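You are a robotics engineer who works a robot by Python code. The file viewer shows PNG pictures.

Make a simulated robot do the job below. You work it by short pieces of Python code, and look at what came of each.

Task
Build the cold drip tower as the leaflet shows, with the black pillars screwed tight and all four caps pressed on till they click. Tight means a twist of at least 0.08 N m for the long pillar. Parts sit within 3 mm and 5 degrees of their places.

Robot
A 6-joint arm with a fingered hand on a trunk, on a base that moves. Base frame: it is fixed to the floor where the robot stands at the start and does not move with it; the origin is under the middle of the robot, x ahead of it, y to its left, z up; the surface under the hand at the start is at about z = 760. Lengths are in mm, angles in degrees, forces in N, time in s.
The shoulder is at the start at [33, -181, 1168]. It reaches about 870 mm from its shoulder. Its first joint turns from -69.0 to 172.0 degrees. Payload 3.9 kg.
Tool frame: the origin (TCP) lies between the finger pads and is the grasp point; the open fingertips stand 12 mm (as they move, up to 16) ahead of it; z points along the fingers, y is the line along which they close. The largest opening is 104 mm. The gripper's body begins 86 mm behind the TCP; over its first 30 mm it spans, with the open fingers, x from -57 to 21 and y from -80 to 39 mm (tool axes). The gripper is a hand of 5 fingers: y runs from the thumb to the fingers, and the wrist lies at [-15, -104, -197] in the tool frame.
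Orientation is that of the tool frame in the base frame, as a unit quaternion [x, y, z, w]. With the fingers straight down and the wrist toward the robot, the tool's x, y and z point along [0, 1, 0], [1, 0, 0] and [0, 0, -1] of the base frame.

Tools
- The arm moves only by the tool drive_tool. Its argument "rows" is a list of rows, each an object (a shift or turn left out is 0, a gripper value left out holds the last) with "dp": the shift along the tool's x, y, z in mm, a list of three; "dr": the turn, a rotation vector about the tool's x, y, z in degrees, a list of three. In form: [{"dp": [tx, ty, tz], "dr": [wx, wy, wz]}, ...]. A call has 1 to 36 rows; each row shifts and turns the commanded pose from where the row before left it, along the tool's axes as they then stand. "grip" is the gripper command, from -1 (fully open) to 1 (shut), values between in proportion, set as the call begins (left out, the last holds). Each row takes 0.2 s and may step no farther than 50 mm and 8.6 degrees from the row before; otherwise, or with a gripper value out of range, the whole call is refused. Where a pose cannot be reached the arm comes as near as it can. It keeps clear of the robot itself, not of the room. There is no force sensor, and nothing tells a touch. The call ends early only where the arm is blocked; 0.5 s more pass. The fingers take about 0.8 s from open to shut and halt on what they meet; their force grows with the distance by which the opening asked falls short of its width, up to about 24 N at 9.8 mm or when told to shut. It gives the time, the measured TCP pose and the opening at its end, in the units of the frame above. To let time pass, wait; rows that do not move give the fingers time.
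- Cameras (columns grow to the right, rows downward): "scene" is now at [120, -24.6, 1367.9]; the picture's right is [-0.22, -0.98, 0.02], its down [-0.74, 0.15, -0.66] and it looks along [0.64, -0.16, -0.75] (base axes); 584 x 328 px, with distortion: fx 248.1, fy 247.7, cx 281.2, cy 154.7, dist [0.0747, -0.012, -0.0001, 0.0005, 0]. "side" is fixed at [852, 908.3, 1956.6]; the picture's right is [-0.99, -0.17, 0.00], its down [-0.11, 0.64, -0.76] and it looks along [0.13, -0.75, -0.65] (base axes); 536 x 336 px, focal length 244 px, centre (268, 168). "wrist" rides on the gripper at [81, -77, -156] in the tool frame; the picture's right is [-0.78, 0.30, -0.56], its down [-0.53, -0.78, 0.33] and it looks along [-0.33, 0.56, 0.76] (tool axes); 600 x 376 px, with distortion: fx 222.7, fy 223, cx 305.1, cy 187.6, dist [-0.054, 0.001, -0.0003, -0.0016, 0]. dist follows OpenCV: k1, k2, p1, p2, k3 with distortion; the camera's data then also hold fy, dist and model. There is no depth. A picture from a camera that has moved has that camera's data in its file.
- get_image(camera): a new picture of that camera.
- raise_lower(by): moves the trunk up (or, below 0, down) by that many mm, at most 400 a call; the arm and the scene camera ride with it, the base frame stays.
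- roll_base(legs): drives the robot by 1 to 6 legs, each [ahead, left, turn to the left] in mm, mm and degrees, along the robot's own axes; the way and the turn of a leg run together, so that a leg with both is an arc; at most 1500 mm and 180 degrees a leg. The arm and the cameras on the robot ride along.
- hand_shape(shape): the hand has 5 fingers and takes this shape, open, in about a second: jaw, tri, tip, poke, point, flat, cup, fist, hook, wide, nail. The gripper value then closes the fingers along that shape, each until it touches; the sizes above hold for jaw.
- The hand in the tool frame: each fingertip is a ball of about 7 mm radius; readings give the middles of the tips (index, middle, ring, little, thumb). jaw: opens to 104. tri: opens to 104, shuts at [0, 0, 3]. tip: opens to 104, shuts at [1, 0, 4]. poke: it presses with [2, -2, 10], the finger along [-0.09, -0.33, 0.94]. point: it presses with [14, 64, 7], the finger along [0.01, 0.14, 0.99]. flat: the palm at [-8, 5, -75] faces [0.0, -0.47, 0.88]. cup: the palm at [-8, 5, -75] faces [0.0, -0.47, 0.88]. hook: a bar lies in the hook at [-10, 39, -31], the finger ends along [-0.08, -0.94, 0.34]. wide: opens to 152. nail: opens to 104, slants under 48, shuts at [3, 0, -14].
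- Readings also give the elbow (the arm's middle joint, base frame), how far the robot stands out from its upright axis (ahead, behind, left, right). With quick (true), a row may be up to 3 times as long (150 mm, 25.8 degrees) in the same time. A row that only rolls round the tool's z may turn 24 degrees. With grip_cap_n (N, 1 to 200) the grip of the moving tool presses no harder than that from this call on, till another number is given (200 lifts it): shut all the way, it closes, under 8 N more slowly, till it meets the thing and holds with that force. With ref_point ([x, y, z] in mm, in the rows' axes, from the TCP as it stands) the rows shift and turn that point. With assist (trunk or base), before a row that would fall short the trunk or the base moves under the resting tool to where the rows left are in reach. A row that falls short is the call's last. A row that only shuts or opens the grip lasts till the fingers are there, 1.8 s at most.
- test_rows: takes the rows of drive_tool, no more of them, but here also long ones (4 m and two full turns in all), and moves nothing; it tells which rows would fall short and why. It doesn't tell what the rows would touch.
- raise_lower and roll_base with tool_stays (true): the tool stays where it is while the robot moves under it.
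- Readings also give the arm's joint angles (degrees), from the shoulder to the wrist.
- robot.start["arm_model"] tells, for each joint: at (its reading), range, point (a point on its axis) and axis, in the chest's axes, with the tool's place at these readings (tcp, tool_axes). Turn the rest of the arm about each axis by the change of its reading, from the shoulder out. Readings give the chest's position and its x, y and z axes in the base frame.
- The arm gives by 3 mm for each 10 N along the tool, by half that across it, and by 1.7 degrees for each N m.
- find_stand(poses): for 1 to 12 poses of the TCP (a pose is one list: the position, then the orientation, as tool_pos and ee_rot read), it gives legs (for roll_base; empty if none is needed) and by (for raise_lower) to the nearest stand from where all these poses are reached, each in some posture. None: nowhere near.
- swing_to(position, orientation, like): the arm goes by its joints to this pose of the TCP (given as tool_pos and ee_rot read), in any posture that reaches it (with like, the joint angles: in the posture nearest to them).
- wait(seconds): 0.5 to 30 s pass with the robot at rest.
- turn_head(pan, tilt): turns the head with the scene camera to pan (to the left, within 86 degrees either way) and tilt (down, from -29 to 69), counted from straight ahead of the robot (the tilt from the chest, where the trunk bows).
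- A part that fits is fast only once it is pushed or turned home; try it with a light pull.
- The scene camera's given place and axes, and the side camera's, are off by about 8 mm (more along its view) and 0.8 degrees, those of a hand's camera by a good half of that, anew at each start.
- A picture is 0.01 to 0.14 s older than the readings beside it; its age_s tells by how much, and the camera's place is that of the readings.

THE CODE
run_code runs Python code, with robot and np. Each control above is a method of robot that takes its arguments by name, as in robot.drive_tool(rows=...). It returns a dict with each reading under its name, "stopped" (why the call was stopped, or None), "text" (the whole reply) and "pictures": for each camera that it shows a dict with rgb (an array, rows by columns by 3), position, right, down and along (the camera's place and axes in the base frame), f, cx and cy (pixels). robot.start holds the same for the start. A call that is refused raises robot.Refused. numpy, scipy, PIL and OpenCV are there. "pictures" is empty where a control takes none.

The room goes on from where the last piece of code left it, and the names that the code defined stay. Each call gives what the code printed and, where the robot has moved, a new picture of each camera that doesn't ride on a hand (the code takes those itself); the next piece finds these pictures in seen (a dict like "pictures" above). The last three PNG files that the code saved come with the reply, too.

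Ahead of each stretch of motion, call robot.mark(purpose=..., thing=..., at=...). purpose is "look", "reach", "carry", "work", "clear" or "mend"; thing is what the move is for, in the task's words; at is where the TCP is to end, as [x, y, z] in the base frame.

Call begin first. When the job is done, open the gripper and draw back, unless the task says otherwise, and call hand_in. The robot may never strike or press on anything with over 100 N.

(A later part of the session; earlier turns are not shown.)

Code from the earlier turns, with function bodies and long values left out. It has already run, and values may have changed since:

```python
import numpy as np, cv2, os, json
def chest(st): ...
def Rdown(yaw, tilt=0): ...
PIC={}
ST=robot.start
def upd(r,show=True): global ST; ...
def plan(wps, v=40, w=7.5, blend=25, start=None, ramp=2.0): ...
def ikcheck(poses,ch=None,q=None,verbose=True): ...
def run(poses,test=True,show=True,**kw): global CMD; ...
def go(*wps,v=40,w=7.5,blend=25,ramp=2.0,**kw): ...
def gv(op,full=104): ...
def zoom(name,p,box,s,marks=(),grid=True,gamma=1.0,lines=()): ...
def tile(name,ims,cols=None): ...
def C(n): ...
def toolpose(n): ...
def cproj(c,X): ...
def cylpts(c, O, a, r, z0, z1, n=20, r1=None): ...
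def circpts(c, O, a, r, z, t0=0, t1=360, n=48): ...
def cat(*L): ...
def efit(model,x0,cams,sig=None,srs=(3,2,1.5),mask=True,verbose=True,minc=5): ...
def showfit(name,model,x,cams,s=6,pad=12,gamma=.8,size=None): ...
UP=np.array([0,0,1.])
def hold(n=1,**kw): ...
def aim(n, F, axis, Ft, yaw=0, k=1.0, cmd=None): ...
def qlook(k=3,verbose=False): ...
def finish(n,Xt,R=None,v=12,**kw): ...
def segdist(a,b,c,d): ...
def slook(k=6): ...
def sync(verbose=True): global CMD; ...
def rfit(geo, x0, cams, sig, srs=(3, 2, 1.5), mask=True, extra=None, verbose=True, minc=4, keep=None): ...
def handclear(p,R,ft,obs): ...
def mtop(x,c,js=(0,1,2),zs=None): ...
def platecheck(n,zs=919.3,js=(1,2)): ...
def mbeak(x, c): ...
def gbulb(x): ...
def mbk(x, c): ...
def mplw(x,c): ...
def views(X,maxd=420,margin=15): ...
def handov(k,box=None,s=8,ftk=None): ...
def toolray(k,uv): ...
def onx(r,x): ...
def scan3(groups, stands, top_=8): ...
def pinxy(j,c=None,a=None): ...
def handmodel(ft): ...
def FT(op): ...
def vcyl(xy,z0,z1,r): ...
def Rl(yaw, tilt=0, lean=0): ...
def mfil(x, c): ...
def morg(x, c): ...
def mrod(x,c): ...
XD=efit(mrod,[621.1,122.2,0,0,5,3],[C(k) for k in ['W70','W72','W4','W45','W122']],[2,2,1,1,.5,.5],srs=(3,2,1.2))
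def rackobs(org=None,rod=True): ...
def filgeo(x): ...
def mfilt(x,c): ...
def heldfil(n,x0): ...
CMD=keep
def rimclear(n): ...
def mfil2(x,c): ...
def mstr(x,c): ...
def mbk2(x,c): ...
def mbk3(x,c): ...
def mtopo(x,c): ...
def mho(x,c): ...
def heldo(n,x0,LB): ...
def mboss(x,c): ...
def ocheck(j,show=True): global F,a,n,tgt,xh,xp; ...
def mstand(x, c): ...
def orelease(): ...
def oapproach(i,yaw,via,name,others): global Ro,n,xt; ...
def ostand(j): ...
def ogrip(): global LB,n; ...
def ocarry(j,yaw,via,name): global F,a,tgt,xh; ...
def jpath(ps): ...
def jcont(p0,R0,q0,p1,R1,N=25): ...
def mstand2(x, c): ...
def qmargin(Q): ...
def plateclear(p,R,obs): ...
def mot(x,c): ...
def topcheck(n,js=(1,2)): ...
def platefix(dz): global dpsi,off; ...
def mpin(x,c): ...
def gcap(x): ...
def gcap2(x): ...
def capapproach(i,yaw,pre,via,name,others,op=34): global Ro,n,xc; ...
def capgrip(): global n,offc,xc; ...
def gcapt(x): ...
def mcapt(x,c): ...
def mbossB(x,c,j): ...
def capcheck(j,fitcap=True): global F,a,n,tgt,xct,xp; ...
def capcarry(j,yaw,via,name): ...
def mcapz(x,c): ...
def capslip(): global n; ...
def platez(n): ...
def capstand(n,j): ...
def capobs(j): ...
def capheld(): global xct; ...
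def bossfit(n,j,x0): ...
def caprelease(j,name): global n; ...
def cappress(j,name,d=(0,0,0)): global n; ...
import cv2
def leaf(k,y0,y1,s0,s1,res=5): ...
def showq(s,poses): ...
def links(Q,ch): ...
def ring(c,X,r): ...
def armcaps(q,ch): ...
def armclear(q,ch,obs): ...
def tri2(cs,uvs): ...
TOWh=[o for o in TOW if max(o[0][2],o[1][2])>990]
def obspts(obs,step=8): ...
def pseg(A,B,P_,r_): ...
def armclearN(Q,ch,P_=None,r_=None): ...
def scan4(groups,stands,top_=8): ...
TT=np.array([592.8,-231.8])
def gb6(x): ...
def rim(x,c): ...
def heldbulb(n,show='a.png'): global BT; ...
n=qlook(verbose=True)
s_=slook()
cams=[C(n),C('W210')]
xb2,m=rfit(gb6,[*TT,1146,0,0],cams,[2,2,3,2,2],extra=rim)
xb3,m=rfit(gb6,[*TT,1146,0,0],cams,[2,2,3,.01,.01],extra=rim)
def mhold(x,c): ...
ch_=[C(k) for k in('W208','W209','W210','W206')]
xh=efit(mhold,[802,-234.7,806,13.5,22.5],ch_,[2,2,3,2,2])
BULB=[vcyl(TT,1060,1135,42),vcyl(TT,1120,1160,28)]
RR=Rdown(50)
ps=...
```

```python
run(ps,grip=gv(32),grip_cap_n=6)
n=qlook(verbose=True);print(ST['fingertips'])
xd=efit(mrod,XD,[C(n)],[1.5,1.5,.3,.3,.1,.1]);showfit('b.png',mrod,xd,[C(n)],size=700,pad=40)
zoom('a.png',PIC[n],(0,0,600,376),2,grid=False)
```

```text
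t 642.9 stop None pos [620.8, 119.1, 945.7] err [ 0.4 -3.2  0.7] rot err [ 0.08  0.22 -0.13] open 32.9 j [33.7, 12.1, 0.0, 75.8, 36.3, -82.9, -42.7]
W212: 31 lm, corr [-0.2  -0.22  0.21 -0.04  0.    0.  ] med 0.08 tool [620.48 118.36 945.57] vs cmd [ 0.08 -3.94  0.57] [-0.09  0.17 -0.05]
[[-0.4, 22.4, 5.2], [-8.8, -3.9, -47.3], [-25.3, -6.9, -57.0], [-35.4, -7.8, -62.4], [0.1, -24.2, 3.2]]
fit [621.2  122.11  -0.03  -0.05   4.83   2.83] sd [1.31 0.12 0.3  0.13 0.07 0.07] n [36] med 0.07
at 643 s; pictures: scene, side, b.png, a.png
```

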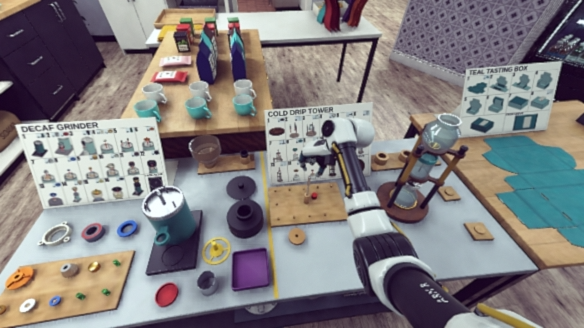

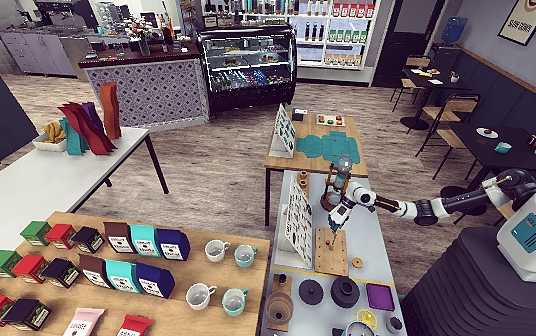

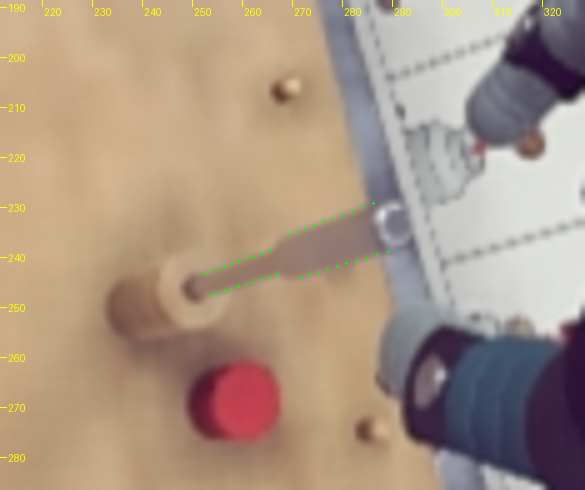

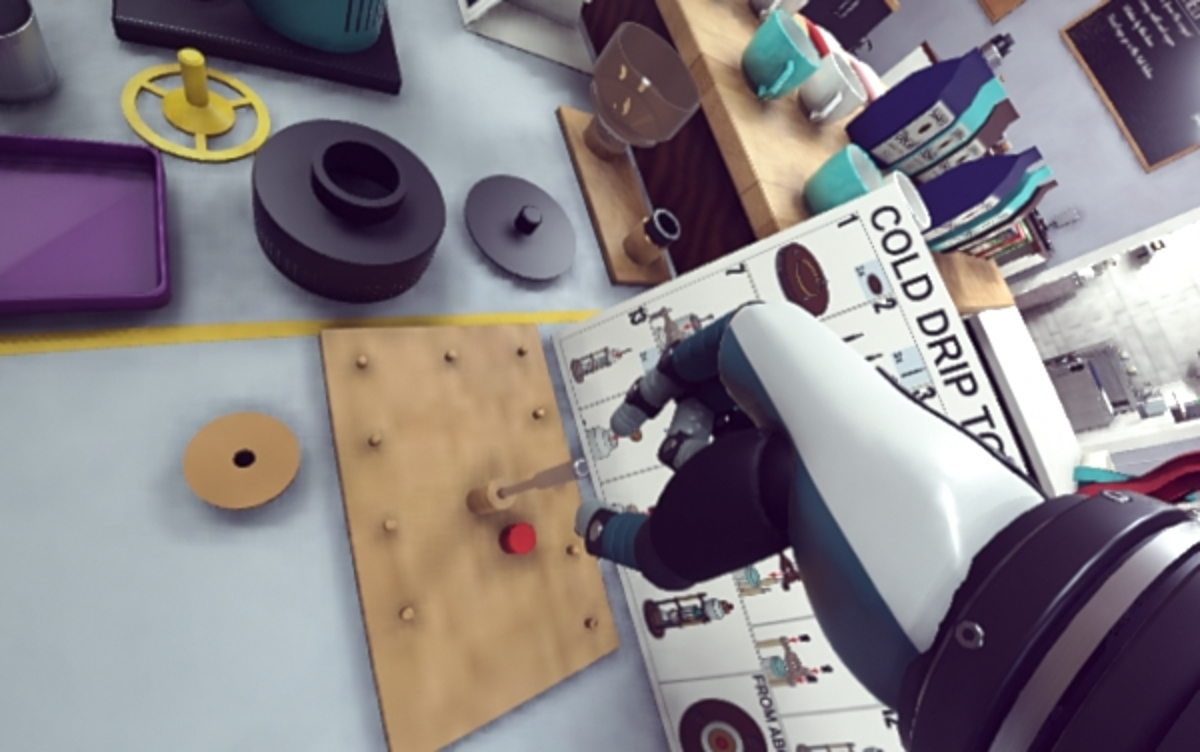

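```python
finish(n,[620.5,122.2,911],v=12,grip=gv(23))
n=qlook(verbose=True);print(np.array(ST['fingertips'])[[0,4]])
def mrodtop(x,c):
    a=np.array([np.radians(x[3]),np.radians(x[4]),1.]);a/=np.linalg.norm(a);O=np.array(x[:3],float)
    return cat(cylpts(c,O,a,4.85,-42,-3,12),cylpts(c,O,a,2.85,-95,-52,10))
xd=efit(mrodtop,[620.5,122.2,918,0,0],[C(n)],[1,1,.01,.3,.3]);showfit('b.png',mrodtop,xd,[C(n)],size=800,pad=30)
tp,tR=toolpose(n);print('rod in tool',tR.T@(xd[:3]-tp))
```

```text
t 644.3 stop None pos [621.0, 125.5, 911.8] err [ 0.58 -0.64  1.37] rot err [0.08 0.22 0.01] open 24.9 j [33.1, 10.6, 0.0, 70.7, 35.4, -78.0, -45.6]
W213: 28 lm, corr [ 0.92  0.09 -0.76 -0.04  0.01  0.04] med 0.06 tool [620.51 125.27 910.93] vs cmd [ 0.09 -0.87  0.49] [-0.07  0.21 -0.02]
[[  0.   16.9   4.3]
 [  0.7 -18.4   3.8]]
fit [620.54 121.96 918.    -0.    -0.07] sd [0.96 0.3  0.01 0.3  0.22] n [16] med 0.05
rod in tool [-2.14 -2.53 -7.07]
at 644 s; pictures: scene, side, b.png
```

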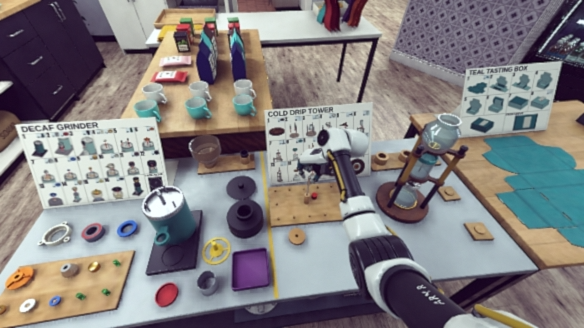

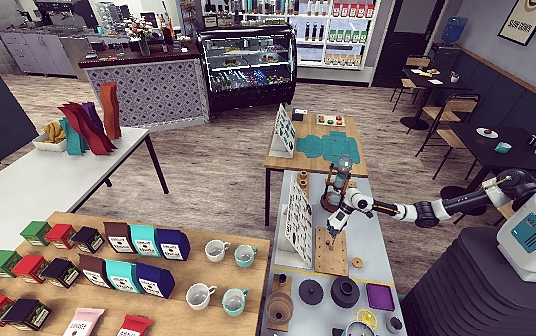

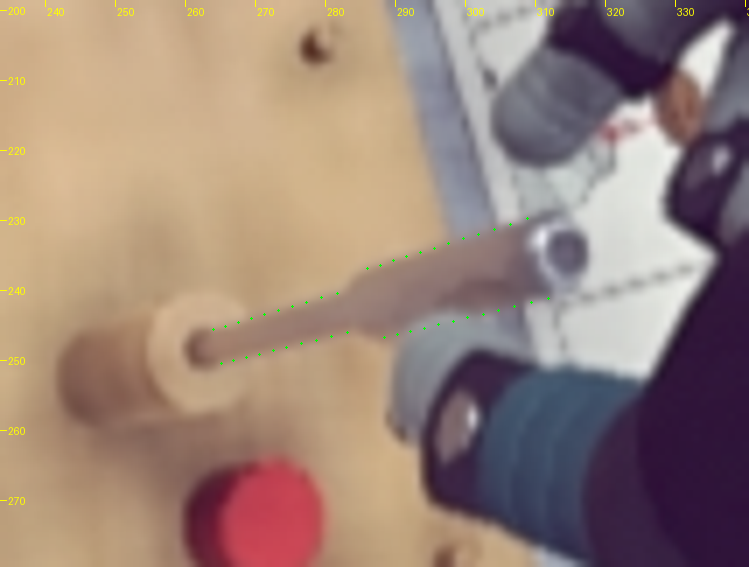

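```python
tgt=np.array([620.5,122.1,918])-tR@[0.6,-0.7,-7]
finish(n,tgt,v=4)
n=qlook(verbose=True)
def mrodtop2(x,c):
    a=np.array([np.radians(x[3]),np.radians(x[4]),1.]);a/=np.linalg.norm(a);O=np.array(x[:3],float)
    return cat(mrodtop(x,c),circpts(c,np.array([620.45,122.2,816.]),UP,10,0,0,360,4))
xd=efit(mrodtop,[620.5,122.2,918,0,0],[C(n),C('W213'),C('W212')],[1,1,.01,.3,.3]);showfit('b.png',mrodtop,xd,[C(n)],size=800,pad=30)
tp,tR=toolpose(n);print('rod in tool',tR.T@(xd[:3]-tp))
```

```text
t 645.0 stop None pos [621.5, 122.1, 910.2] err [ 0.2  -1.01 -0.3 ] rot err [-0.07  0.15 -0.13] open 24.9 j [33.3, 11.0, 0.0, 70.3, 35.7, -77.8, -45.9]
W214: 31 lm, corr [-0.42  0.57 -0.13  0.04  0.06 -0.02] med 0.06 tool [621.79 122.08 910.95] vs cmd [ 0.49 -1.03  0.44] [-0.09  0.16 -0.03]
fit [620.95 122.05 918.    -0.02  -0.01] sd [0.77 0.12 0.01 0.29 0.09] n [23, 16, 39] med 0.09
rod in tool [ 0.63 -0.59 -7.05]
at 645 s; pictures: scene, side, b.png
```

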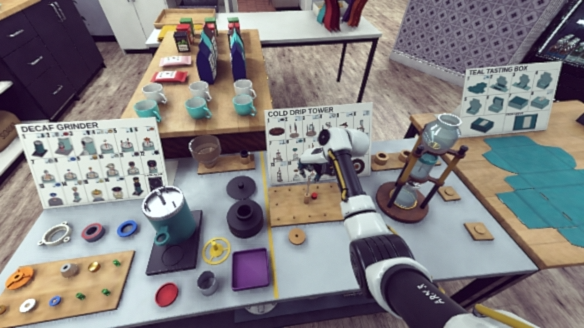

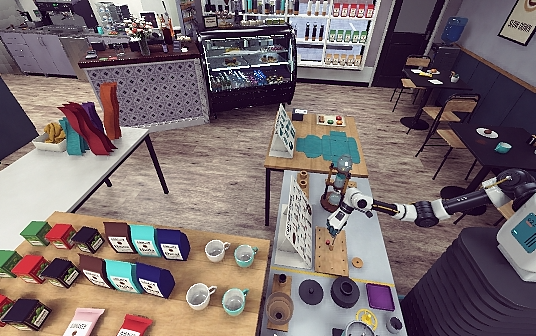

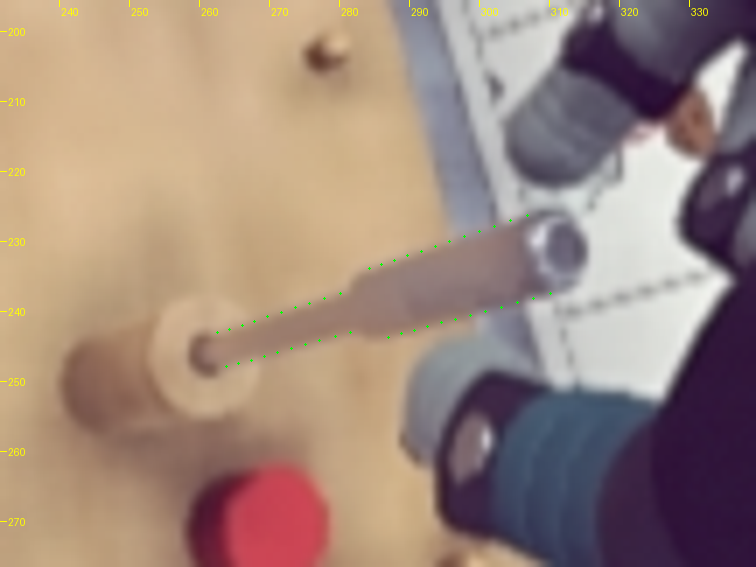

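```python
hold(1,grip=1,grip_cap_n=6)
n=qlook(verbose=True);print(np.array(ST['fingertips'])[[0,4]])
xd=efit(mrodtop,xd,[C(n)],[1,1,.01,1,1]);showfit('b.png',mrodtop,xd,[C(n)],size=800,pad=30)
tp,tR=toolpose(n);print('rod in tool',tR.T@(xd[:3]-tp))
```

```text
t 646.8 stop None pos [621.4, 122.2, 910.0] err [ 0.1  -0.91 -0.5 ] rot err [-0.07  0.15 -0.13] open 9.5 j [33.3, 11.0, 0.0, 70.3, 35.7, -77.8, -45.9]
W215: 30 lm, corr [-0.4   0.53 -0.07  0.05  0.06 -0.02] med 0.06 tool [621.7  122.19 910.69] vs cmd [ 0.4  -0.92  0.19] [-0.08  0.16 -0.03]
[[  0.9   8.7   2.8]
 [ -1.3 -11.3   1.7]]
fit [620.96 122.5  918.    -0.11   0.29] sd [0.95 0.24 0.01 0.92 0.2 ] n [23] med 0.05
rod in tool [ 0.78 -0.25 -7.31]
at 647 s; pictures: scene, side, b.png
```

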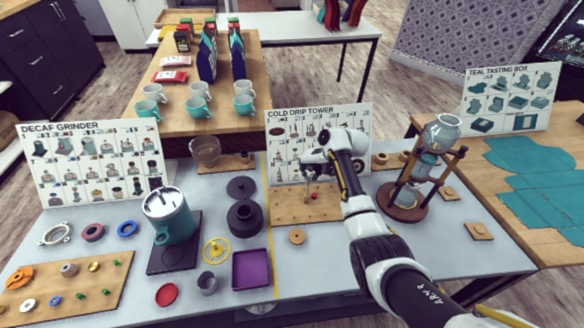

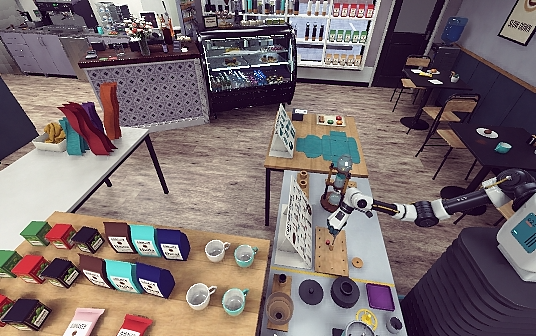

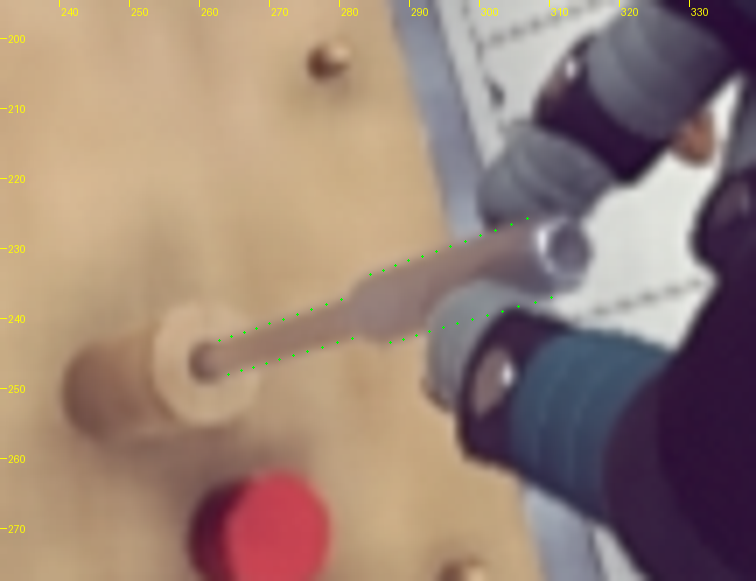

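```python
robot.mark(purpose='carry',thing='valve rod',at=[592.8,-231.8,1165])
go((CMD[0]+[-.3,0,62],CMD[1]),v=11)
n=qlook(verbose=True);print(np.array(ST['fingertips'])[[0,4]])
tp,tR=toolpose(n);O=tp+tR@[.78,-.25,-7.3]
zoom('a.png',PIC[n],(230,200,340,280),10,marks=cproj(C(n),np.array([O-[0,0,z] for z in(0,45,130,140,150)])))
s_=slook();c=C(s_);uv=cproj(c,np.array([O-[0,0,70]]))[0].astype(int)
zoom('b.png',PIC[s_],(uv[0]-30,uv[1]-35,uv[0]+30,uv[1]+35),12,marks=cproj(c,np.array([O-[0,0,z] for z in(0,45,130,140,150)])))
```

```text
t 648.7 stop None pos [622.1, 123.8, 972.3] err [ 1.1   0.69 -0.2 ] rot err [0.04 0.11 0.01] open 9.5 j [35.0, 12.0, 0.0, 78.8, 35.8, -86.5, -40.4]
W216: 31 lm, corr [ 0.87  0.13 -0.19  0.01  0.    0.02] med 0.11 tool [622.01 122.11 973.12] vs cmd [ 1.01 -1.    0.62] [-0.11  0.04 -0.02]
[[  0.6   8.6   4. ]
 [ -1.3 -11.3   1.7]]
at 649 s; pictures: scene, side, a.png, b.png
```

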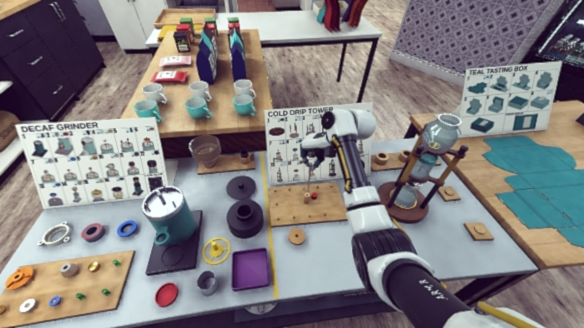

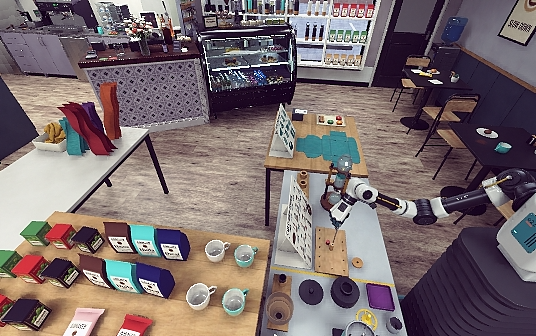

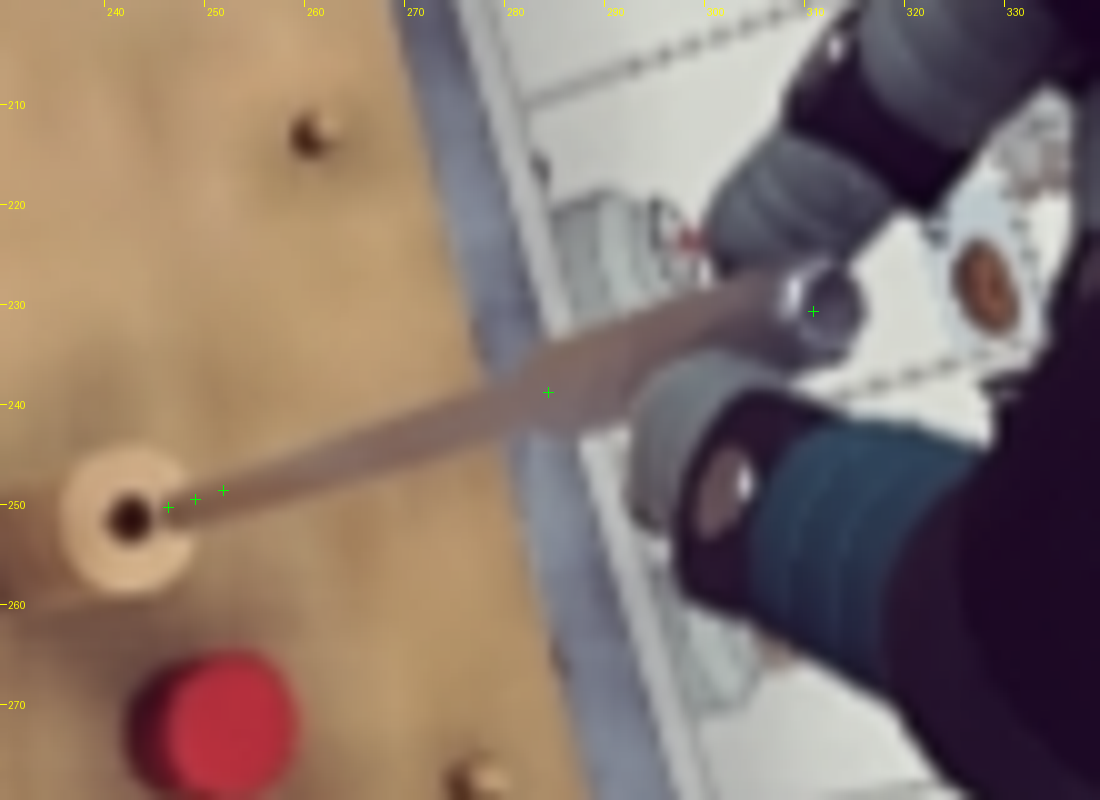

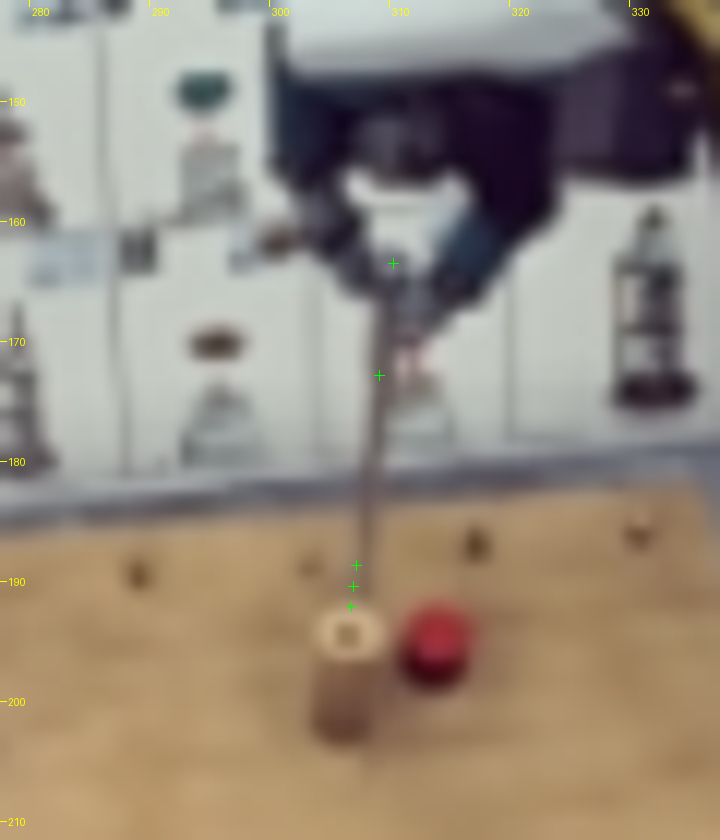

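```python
for wps in ([((618,90,1050),Rdown(38)),((603,-110,1260),Rdown(2)),((596,-185,1300),Rdown(-8)),((*TT,1300),Rdown(-10))],
            [((618,90,1050),Rdown(38)),((603,-110,1260),Rdown(10)),((596,-185,1300),Rdown(2)),((*TT,1300),Rdown(0))]):
    ps=plan(wps,v=32,blend=25,ramp=3);J=jpath(ps);print(J.round(0))
    print([round(min(segdist(p-[0,0,140],p,a_,b_)-r_-3 for a_,b_,r_ in TOWh+BULB)) for p,R in ps])
```

```text
[[ 621.  120.  981.   35.   13.   80.   36.  -87.  -39.    0.]
 [ 620.  113.  997.   35.   14.   83.   36.  -88.  -35.    0.]
 [ 619.  102. 1021.   35.   15.   86.   35.  -90.  -30.    0.]
 [ 618.   88. 1048.   36.   17.   90.   35.  -92.  -25.    0.]
 [ 616.   69. 1072.   36.   20.   92.   36.  -94.  -20.    0.]
 [ 615.   48. 1094.   37.   23.   94.   37.  -96.  -16.    0.]
 [ 613.   27. 1116.   38.   26.   95.   38.  -97.  -12.    0.]
 [ 612.    6. 1139.   40.   29.   96.   39.  -98.   -8.    0.]
 [ 610.  -16. 1161.   42.   32.   96.   40. -100.   -5.    0.]
 [ 608.  -37. 1183.   44.   35.   95.   40. -101.   -2.    0.]
 [ 607.  -58. 1205.   46.   37.   94.   40. -102.   -0.    0.]
 [ 605.  -79. 1228.   49.   38.   92.   39. -104.    1.    0.]
 [ 604. -101. 1250.   53.   40.   90.   37. -106.    2.    0.]
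 [ 602. -125. 1268.   56.   41.   87.   36. -107.    2.    0.]
 [ 599. -152. 1282.   59.   42.   83.   34. -107.    2.    0.]
 [ 597. -180. 1295.   63.   44.   78.   31. -106.    1.    0.]
 [ 595. -206. 1300.   65.   45.   74.   30. -105.   -1.    0.]
 [ 593. -223. 1300.   66.   46.   70.   30. -103.   -3.    0.]
 [ 593. -232. 1300.   67.   46.   69.   30. -103.   -4.    0.]]
[285, 278, 267, 252, 233, 212, 191, 170, 149, 128, 107, 87, 72, 63, 40, 22, -1, -14, -17]
[[ 621.  120.  981.   35.   13.   80.   36.  -87.  -39.    0.]
 [ 620.  113.  997.   35.   14.   83.   36.  -88.  -35.    0.]
 [ 619.  102. 1021.   35.   15.   86.   35.  -90.  -30.    0.]
 [ 618.   88. 1048.   36.   17.   90.   35.  -92.  -25.    0.]
 [ 616.   69. 1072.   37.   20.   92.   36.  -94.  -21.    0.]
 [ 615.   48. 1094.   38.   23.   93.   38.  -96.  -17.    0.]
 [ 613.   27. 1116.   39.   27.   94.   40.  -97.  -14.    0.]
 [ 612.    6. 1139.   40.   30.   95.   42.  -98.  -11.    0.]
 [ 610.  -16. 1161.   42.   33.   94.   43.  -99.   -9.    0.]
 [ 608.  -37. 1183.   44.   36.   94.   44. -101.   -7.    0.]
 [ 607.  -58. 1205.   47.   38.   92.   44. -102.   -5.    0.]
 [ 605.  -79. 1228.   50.   40.   90.   44. -104.   -4.    0.]
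 [ 604. -101. 1250.   54.   41.   88.   43. -105.   -4.    0.]
 [ 602. -125. 1268.   57.   43.   84.   42. -106.   -4.    0.]
 [ 599. -152. 1282.   60.   44.   80.   41. -106.   -6.    0.]
 [ 597. -180. 1295.   64.   45.   76.   38. -106.   -8.    0.]
 [ 595. -206. 1300.   67.   46.   70.   37. -105.  -10.    0.]
 [ 593. -223. 1300.   69.   47.   67.   36. -103.  -13.    0.]
 [ 593. -232. 1300.   70.   47.   65.   35. -103.  -14.    0.]]
[285, 278, 267, 252, 233, 212, 191, 170, 149, 128, 107, 87, 72, 63, 40, 22, -1, -14, -17]
at 649 s; pictures: none, as the robot has not moved
```

```python
ps=plan([((618,90,1050),Rdown(38)),((603,-110,1260),Rdown(4)),((596,-185,1300),Rdown(-5)),((*TT,1300),Rdown(-6))],v=32,blend=25,ramp=3)
run(ps);print(np.array(ST['fingertips'])[[0,4]])
n=qlook(verbose=True);tp,tR=toolpose(n);O=tp+tR@[.78,-.25,-7.3]
zoom('a.png',PIC[n],(215,195,340,285),9,marks=cproj(C(n),np.array([O-[0,0,z] for z in(0,45,130,140,150)])))
s_=slook();c=C(s_);uv=cproj(c,np.array([O-[0,0,110]]))[0].astype(int)
zoom('b.png',PIC[s_],(uv[0]-45,uv[1]-55,uv[0]+45,uv[1]+55),9,marks=cproj(c,np.array([O-[0,0,z] for z in(0,45,130,140,150)])))
```

```text
t 653.6 stop None pos [594.8, -231.2, 1300.0] err [2.  0.6 0. ] rot err [-0.23  0.26 -0.  ] open 9.5 j [67.8, 46.1, 0.0, 68.9, 31.3, -103.7, -7.3]
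[[  0.6   8.6   4. ]
 [  0.6 -10.6   2. ]]
W217: 148 lm, corr [ 0.05 -0.37  0.32  0.02 -0.03  0.  ] med 0.08 tool [ 591.87 -232.16 1300.39] vs cmd [-0.93 -0.36  0.39] [-0.34  0.3   0.02]
at 654 s; pictures: scene, side, a.png, b.png
```

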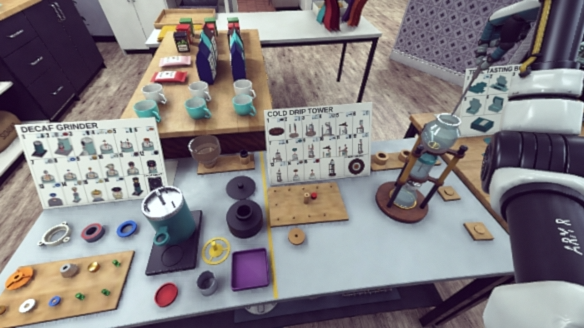

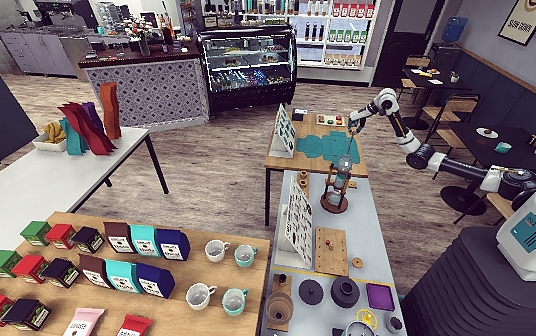

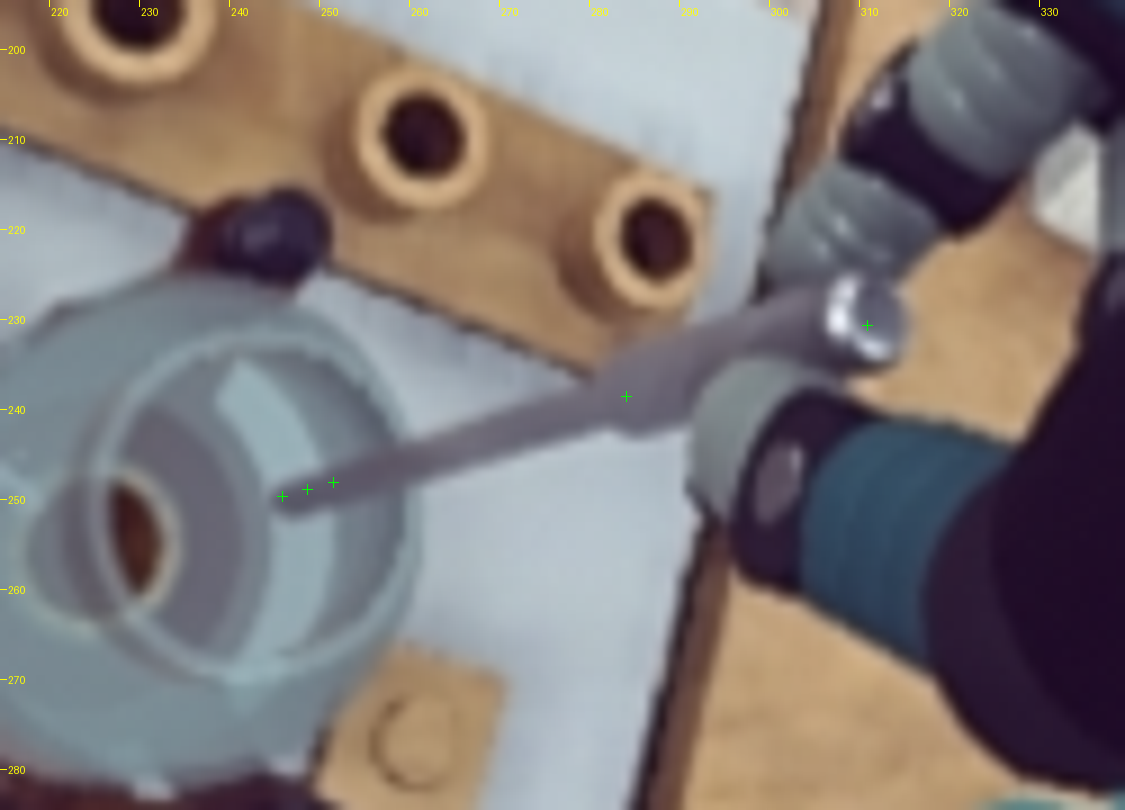

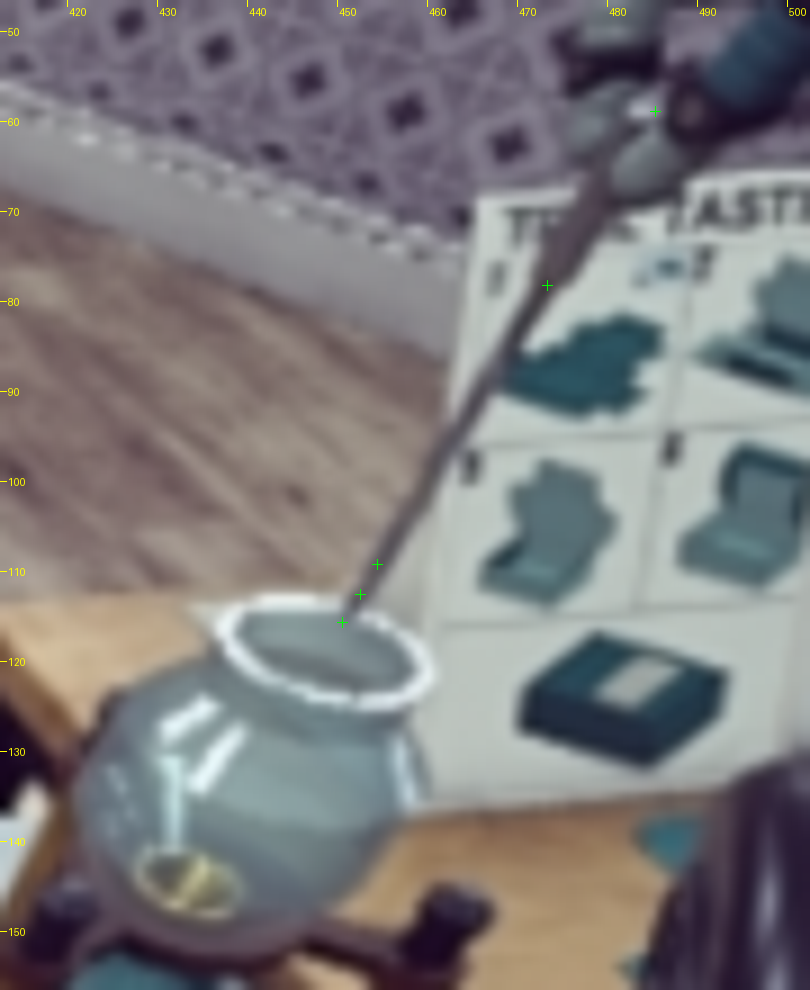

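```python
cams=[C(n),C('W211'),C('W210')]
xb2,m=rfit(gb6,[*TT,1146,0,0],cams,[2,2,3,2,2],extra=rim)
def mring(x,c): return circpts(c,np.array(x[:3]),UP,x[3],0,0,360,48)
xr=efit(mring,[*TT,1057,12.5],cams+[C('W209')],[2,2,3,1],srs=(2,1.5,1));showfit('b.png',mring,xr,cams,size=500)
def mrodh(x,c):
    a=np.array([np.radians(x[3]),np.radians(x[4]),1.]);a/=np.linalg.norm(a);O=np.array(x[:3],float)
    return cat(cylpts(c,O,a,4.85,-42,-3,10),cylpts(c,O,a,2.85,-140,-52,16),circpts(c,O,a,2.85,-145.6,0,360,16))
tp,tR=toolpose(n);xh=efit(mrodh,[*(tp+tR@[.78,-.25,-7.3]),0,0],[C(n)],[.7,.7,.5,1,1],srs=(2,1.5));showfit('a.png',mrodh,xh,[C(n)],size=900)
ah=np.array([np.radians(xh[3]),np.radians(xh[4]),1.]);print('tip',xh[:3]-145.6*ah)
```

```text
fit [ 593.11 -232.72 1145.48    0.03   -0.82] sd [0.08 0.06 0.25 0.07 0.06] n [213, 50, 70] med 0.22
fit [ 592.37 -231.09 1057.72   12.68] sd [0.29 0.35 1.52 0.09] n [48, 8, 9, 9] med 0.1
fit [ 592.18 -230.97 1307.68    0.35    0.44] sd [0.43 0.54 0.5  0.19 0.23] n [50] med 0.11
tip [ 591.28 -232.08 1162.08]
at 654 s; pictures: b.png, a.png
```

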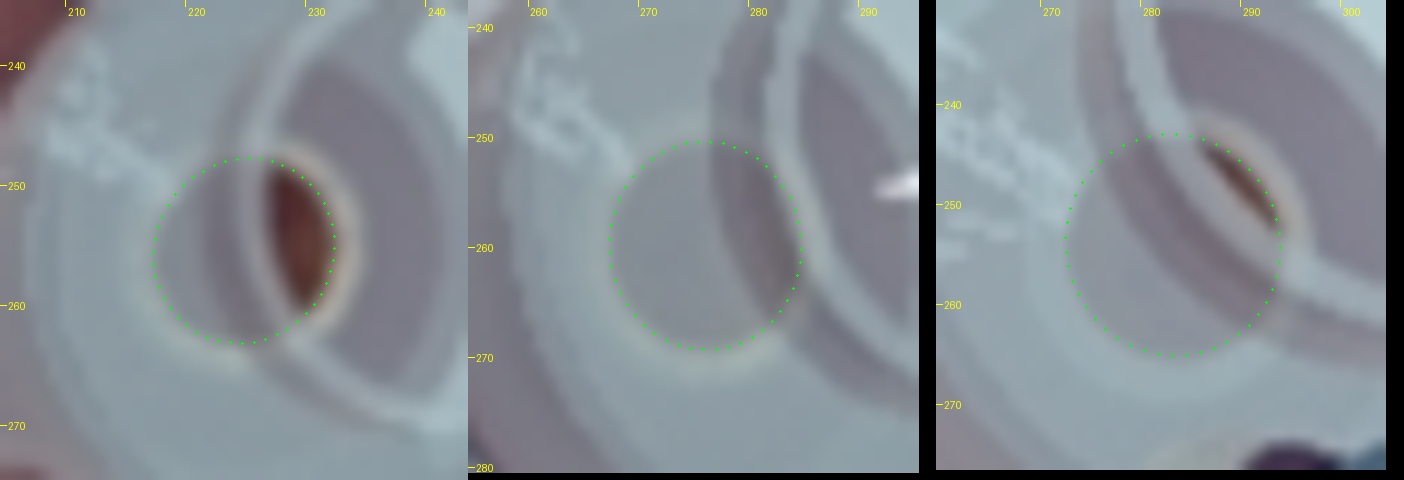

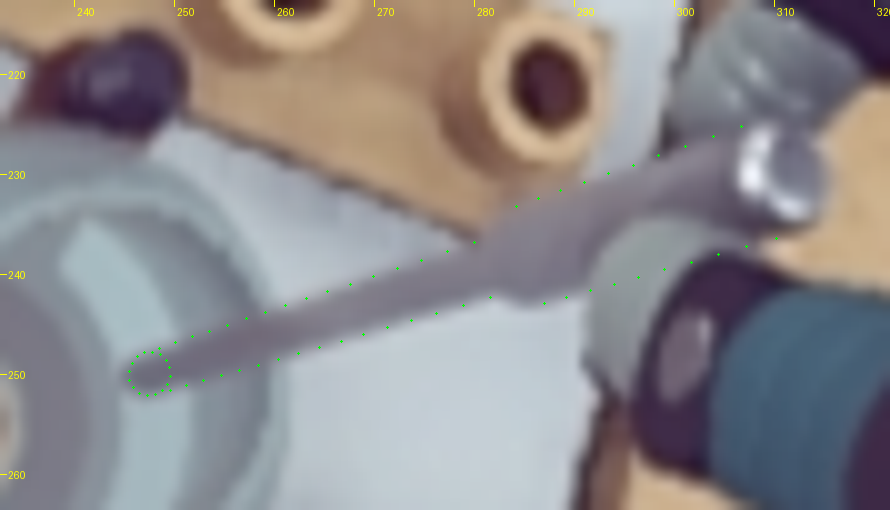

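```python
ah/=np.linalg.norm(ah);F=xh[:3]-145.6*ah;RT=(tR.T@(xh[:3]-tp),tR.T@ah)
p,R=aim(n,F,ah,[592.7,-231.4,1043]);print(p)
ps=plan([(p+[0,0,90],R),(p,R)],v=16,blend=10);ikcheck(ps);run(ps)
n=qlook(verbose=True);print(np.array(ST['fingertips'])[[0,4]])
def heldrod(n,box=(225,205,335,285)):
    global RT
    tp,tR=toolpose(n);a=tR@RT[1]
    x=efit(mrodh,[*(tp+tR@RT[0]),*np.degrees(a[:2]/a[2])],[C(n)],[.7,.7,.7,1,1],srs=(2,1.5))
    a=np.array([np.radians(x[3]),np.radians(x[4]),1.]);a/=np.linalg.norm(a);print('tip',x[:3]-145.6*a)
    zoom('a.png',PIC[n],box,10,lines=[cproj(C(n),mrodh(x,C(n))[0])]);return x,a
xh,ah=heldrod(n)
```

```text
[ 593.37 -232.17 1180.91]
ik worst 0.04 margin 12.6 end [ 43.  54.  78.  46. -87.   1.]
t 656.0 stop None pos [595.3, -233.3, 1180.0] err [ 1.93 -1.13 -0.91] rot err [ 0.2   0.16 -0.16] open 9.4 j [42.8, 53.3, 0.0, 78.1, 45.3, -87.8, 1.8]
W218: 137 lm, corr [-0.45 -0.76  1.   -0.02  0.02  0.07] med 0.08 tool [ 593.33 -232.85 1180.74] vs cmd [-0.03 -0.68 -0.17] [0.23 0.22 0.01]
[[  1.2   9.7   4.6]
 [  0.6 -10.6   2. ]]
fit [ 593.15 -232.22 1188.1    -0.33   -0.19] sd [0.43 0.54 0.7  0.28 0.34] n [29] med 0.12
tip [ 593.98 -231.73 1042.51]
at 656 s; pictures: scene, side, a.png
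```

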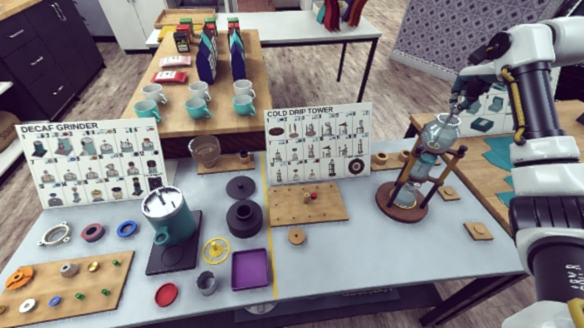

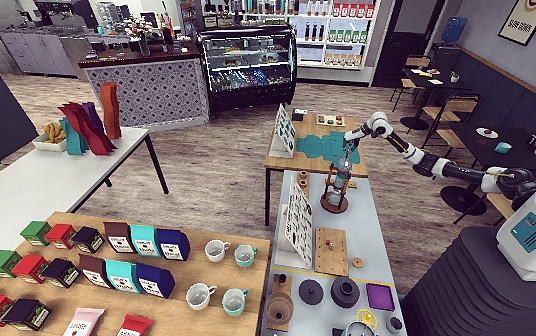

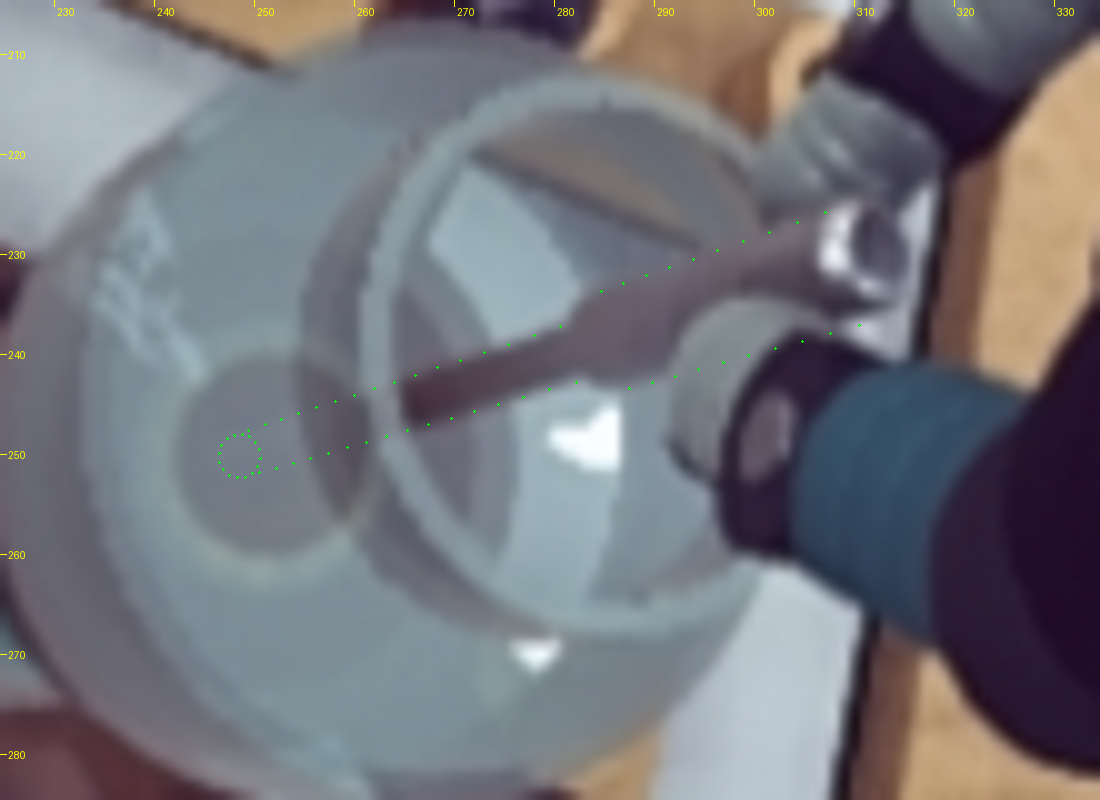

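```python
def shift(n0,n1,box,r=6):
    g=lambda k:cv2.resize(cv2.cvtColor(np.asarray(PIC[k]['rgb']).astype(np.uint8),cv2.COLOR_RGB2GRAY).astype(np.float32),None,fx=8,fy=8,interpolation=cv2.INTER_CUBIC)
    A,B=g(n0),g(n1);x0,y0,x1,y1=[8*v for v in box];M=cv2.matchTemplate(B[y0-8*r:y1+8*r,x0-8*r:x1+8*r],A[y0:y1,x0:x1],cv2.TM_CCOEFF_NORMED);_,mx,_,l=cv2.minMaxLoc(M)
    return np.array(l)/8-r,round(mx,2)
n0=n
go((CMD[0]+[-.8,.6,-14],CMD[1]),v=4)
n=qlook(verbose=True);print(np.array(ST['fingertips'])[[0,4]],shift(n0,n,(304,225,315,235)))
tile('a.png',[zoom(None,PIC[k],(265,205,335,265),10) for k in(n0,n)],2)
```

```text
t 657.5 stop None pos [593.5, -230.0, 1167.6] err [0.93 1.57 0.69] rot err [0.2  0.16 0.  ] open 9.2 j [40.1, 53.9, 0.0, 79.0, 46.2, -85.8, 2.7]
W219: 136 lm, corr [-0.29 -0.54  0.14  0.04  0.05 -0.01] med 0.07 tool [ 592.01 -231.47 1168.12] vs cmd [-0.55  0.1   1.21] [ 0.18  0.16 -0.02]
[[  1.2   9.7   4.6]
 [ -0.7 -10.8   2.7]] (array([0.38, 0.25]), 0.97)
at 658 s; pictures: scene, side, a.png
```

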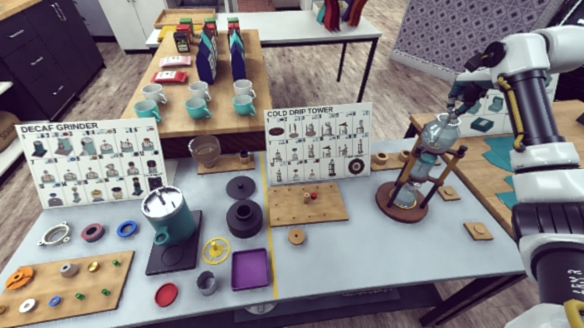

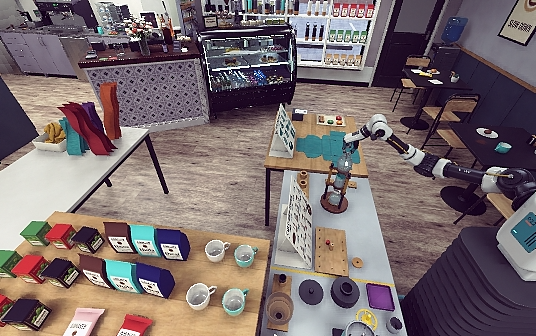

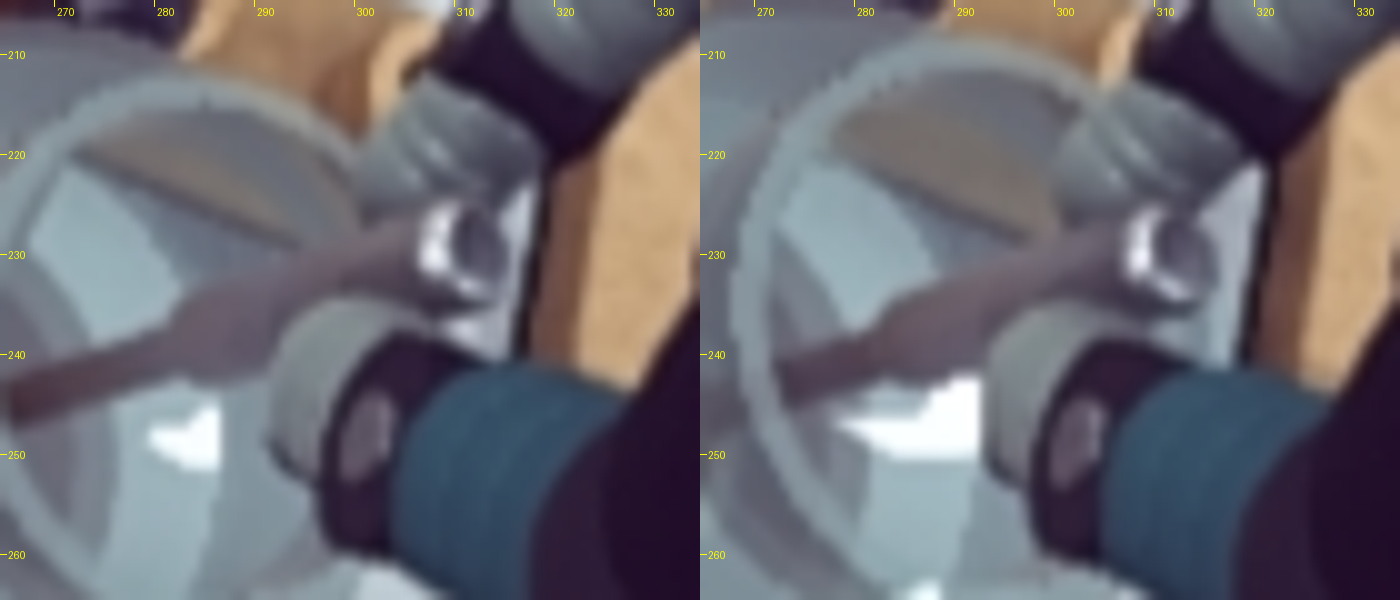

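```python
n1=n
go((CMD[0]+[.4,-.3,-4],CMD[1]),v=3)
n=qlook(verbose=True);print(np.array(ST['fingertips'])[[0,4]],shift(n1,n,(304,225,315,235)))
tile('a.png',[zoom(None,PIC[k],(265,205,335,265),10) for k in(n1,n)],2)
```

```text
t 658.3 stop None pos [593.5, -230.2, 1166.8] err [0.53 1.67 3.89] rot err [ 0.19 -0.01  0.  ] open 9.2 j [39.8, 53.9, 0.0, 79.0, 46.2, -85.4, 2.7]
W220: 135 lm, corr [-0.67  0.01  0.66  0.04  0.07  0.04] med 0.06 tool [ 592.41 -231.71 1166.41] vs cmd [-0.56  0.16  3.49] [0.17 0.12 0.02]
[[  1.2   9.7   4.6]
 [ -0.7 -10.8   2.7]] (array([ 0.62, -0.12]), 0.98)
at 658 s; pictures: scene, side, a.png
```

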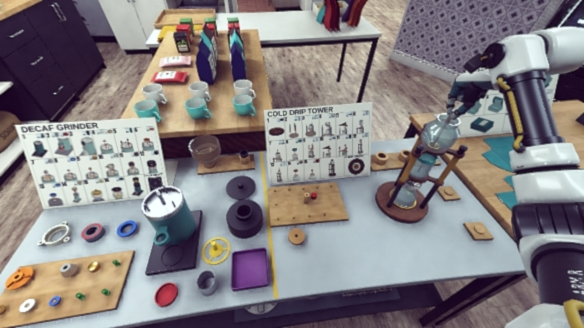

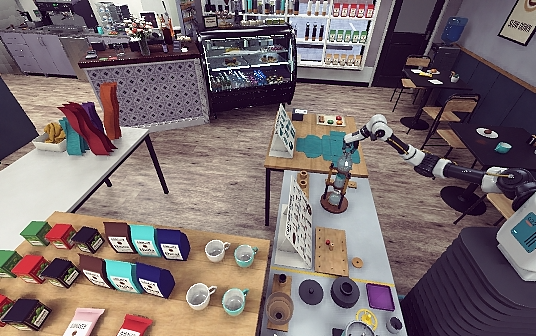

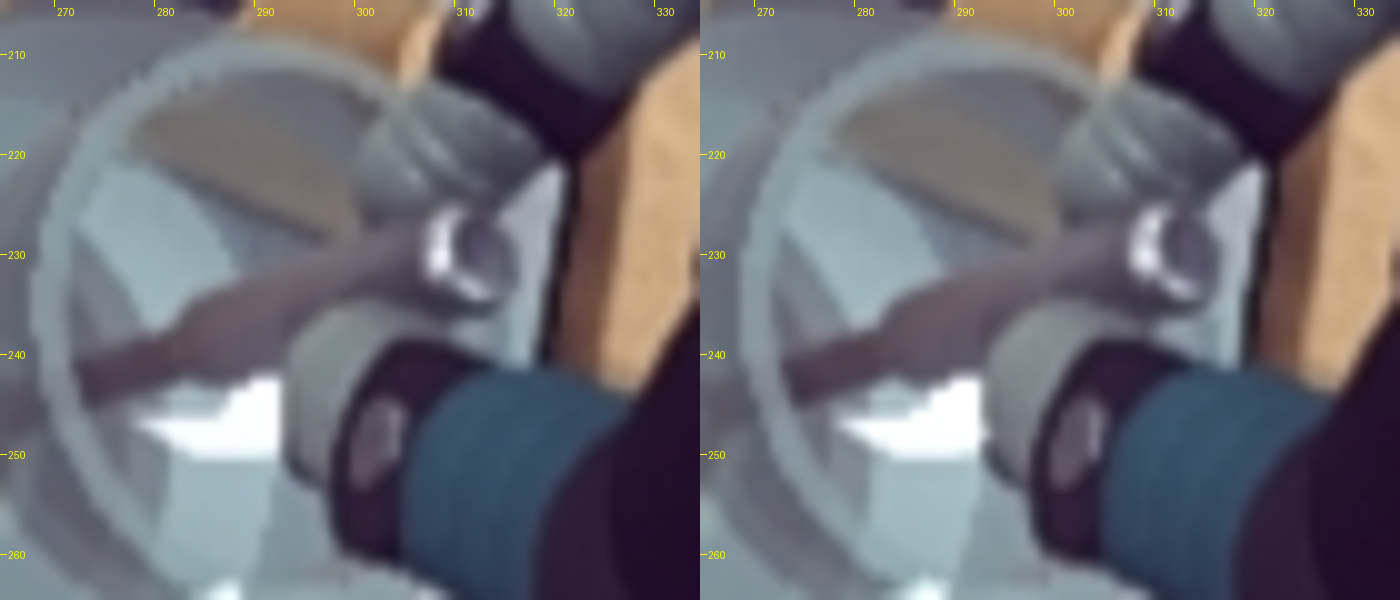

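```python
go((CMD[0]+[0.2,0,3.3],CMD[1]),v=3)
robot.mark(purpose='clear',thing='valve rod',at=[593,-232,1200])
hold(1,grip=gv(30),grip_cap_n=6)
n=qlook(verbose=True);print(np.array(ST['fingertips'])[[0,4]])
zoom('a.png',PIC[n],(235,195,345,285),10)
s_=slook();zoom('b.png',PIC[s_],(405,70,485,165),10)
```

```text
t 659.2 stop None pos [593.3, -230.8, 1166.8] err [0.13 1.07 0.59] rot err [0.36 0.15 0.  ] open 9.3 j [40.2, 53.8, 0.0, 78.7, 46.1, -85.7, 2.5]
t 660.7 stop None pos [593.4, -230.9, 1166.6] err [0.23 0.97 0.39] rot err [0.36 0.15 0.  ] open 32.4 j [40.1, 53.8, 0.0, 78.8, 46.1, -85.7, 2.5]
W221: 135 lm, corr [ 0.42 -0.24  0.12  0.04 -0.02  0.06] med 0.06 tool [ 592.26 -231.85 1166.58] vs cmd [-0.91  0.02  0.36] [0.22 0.13 0.02]
[[  0.2  24.    4.2]
 [  0.1 -23.2   2.5]]
at 661 s; pictures: scene, side, a.png, b.png
```

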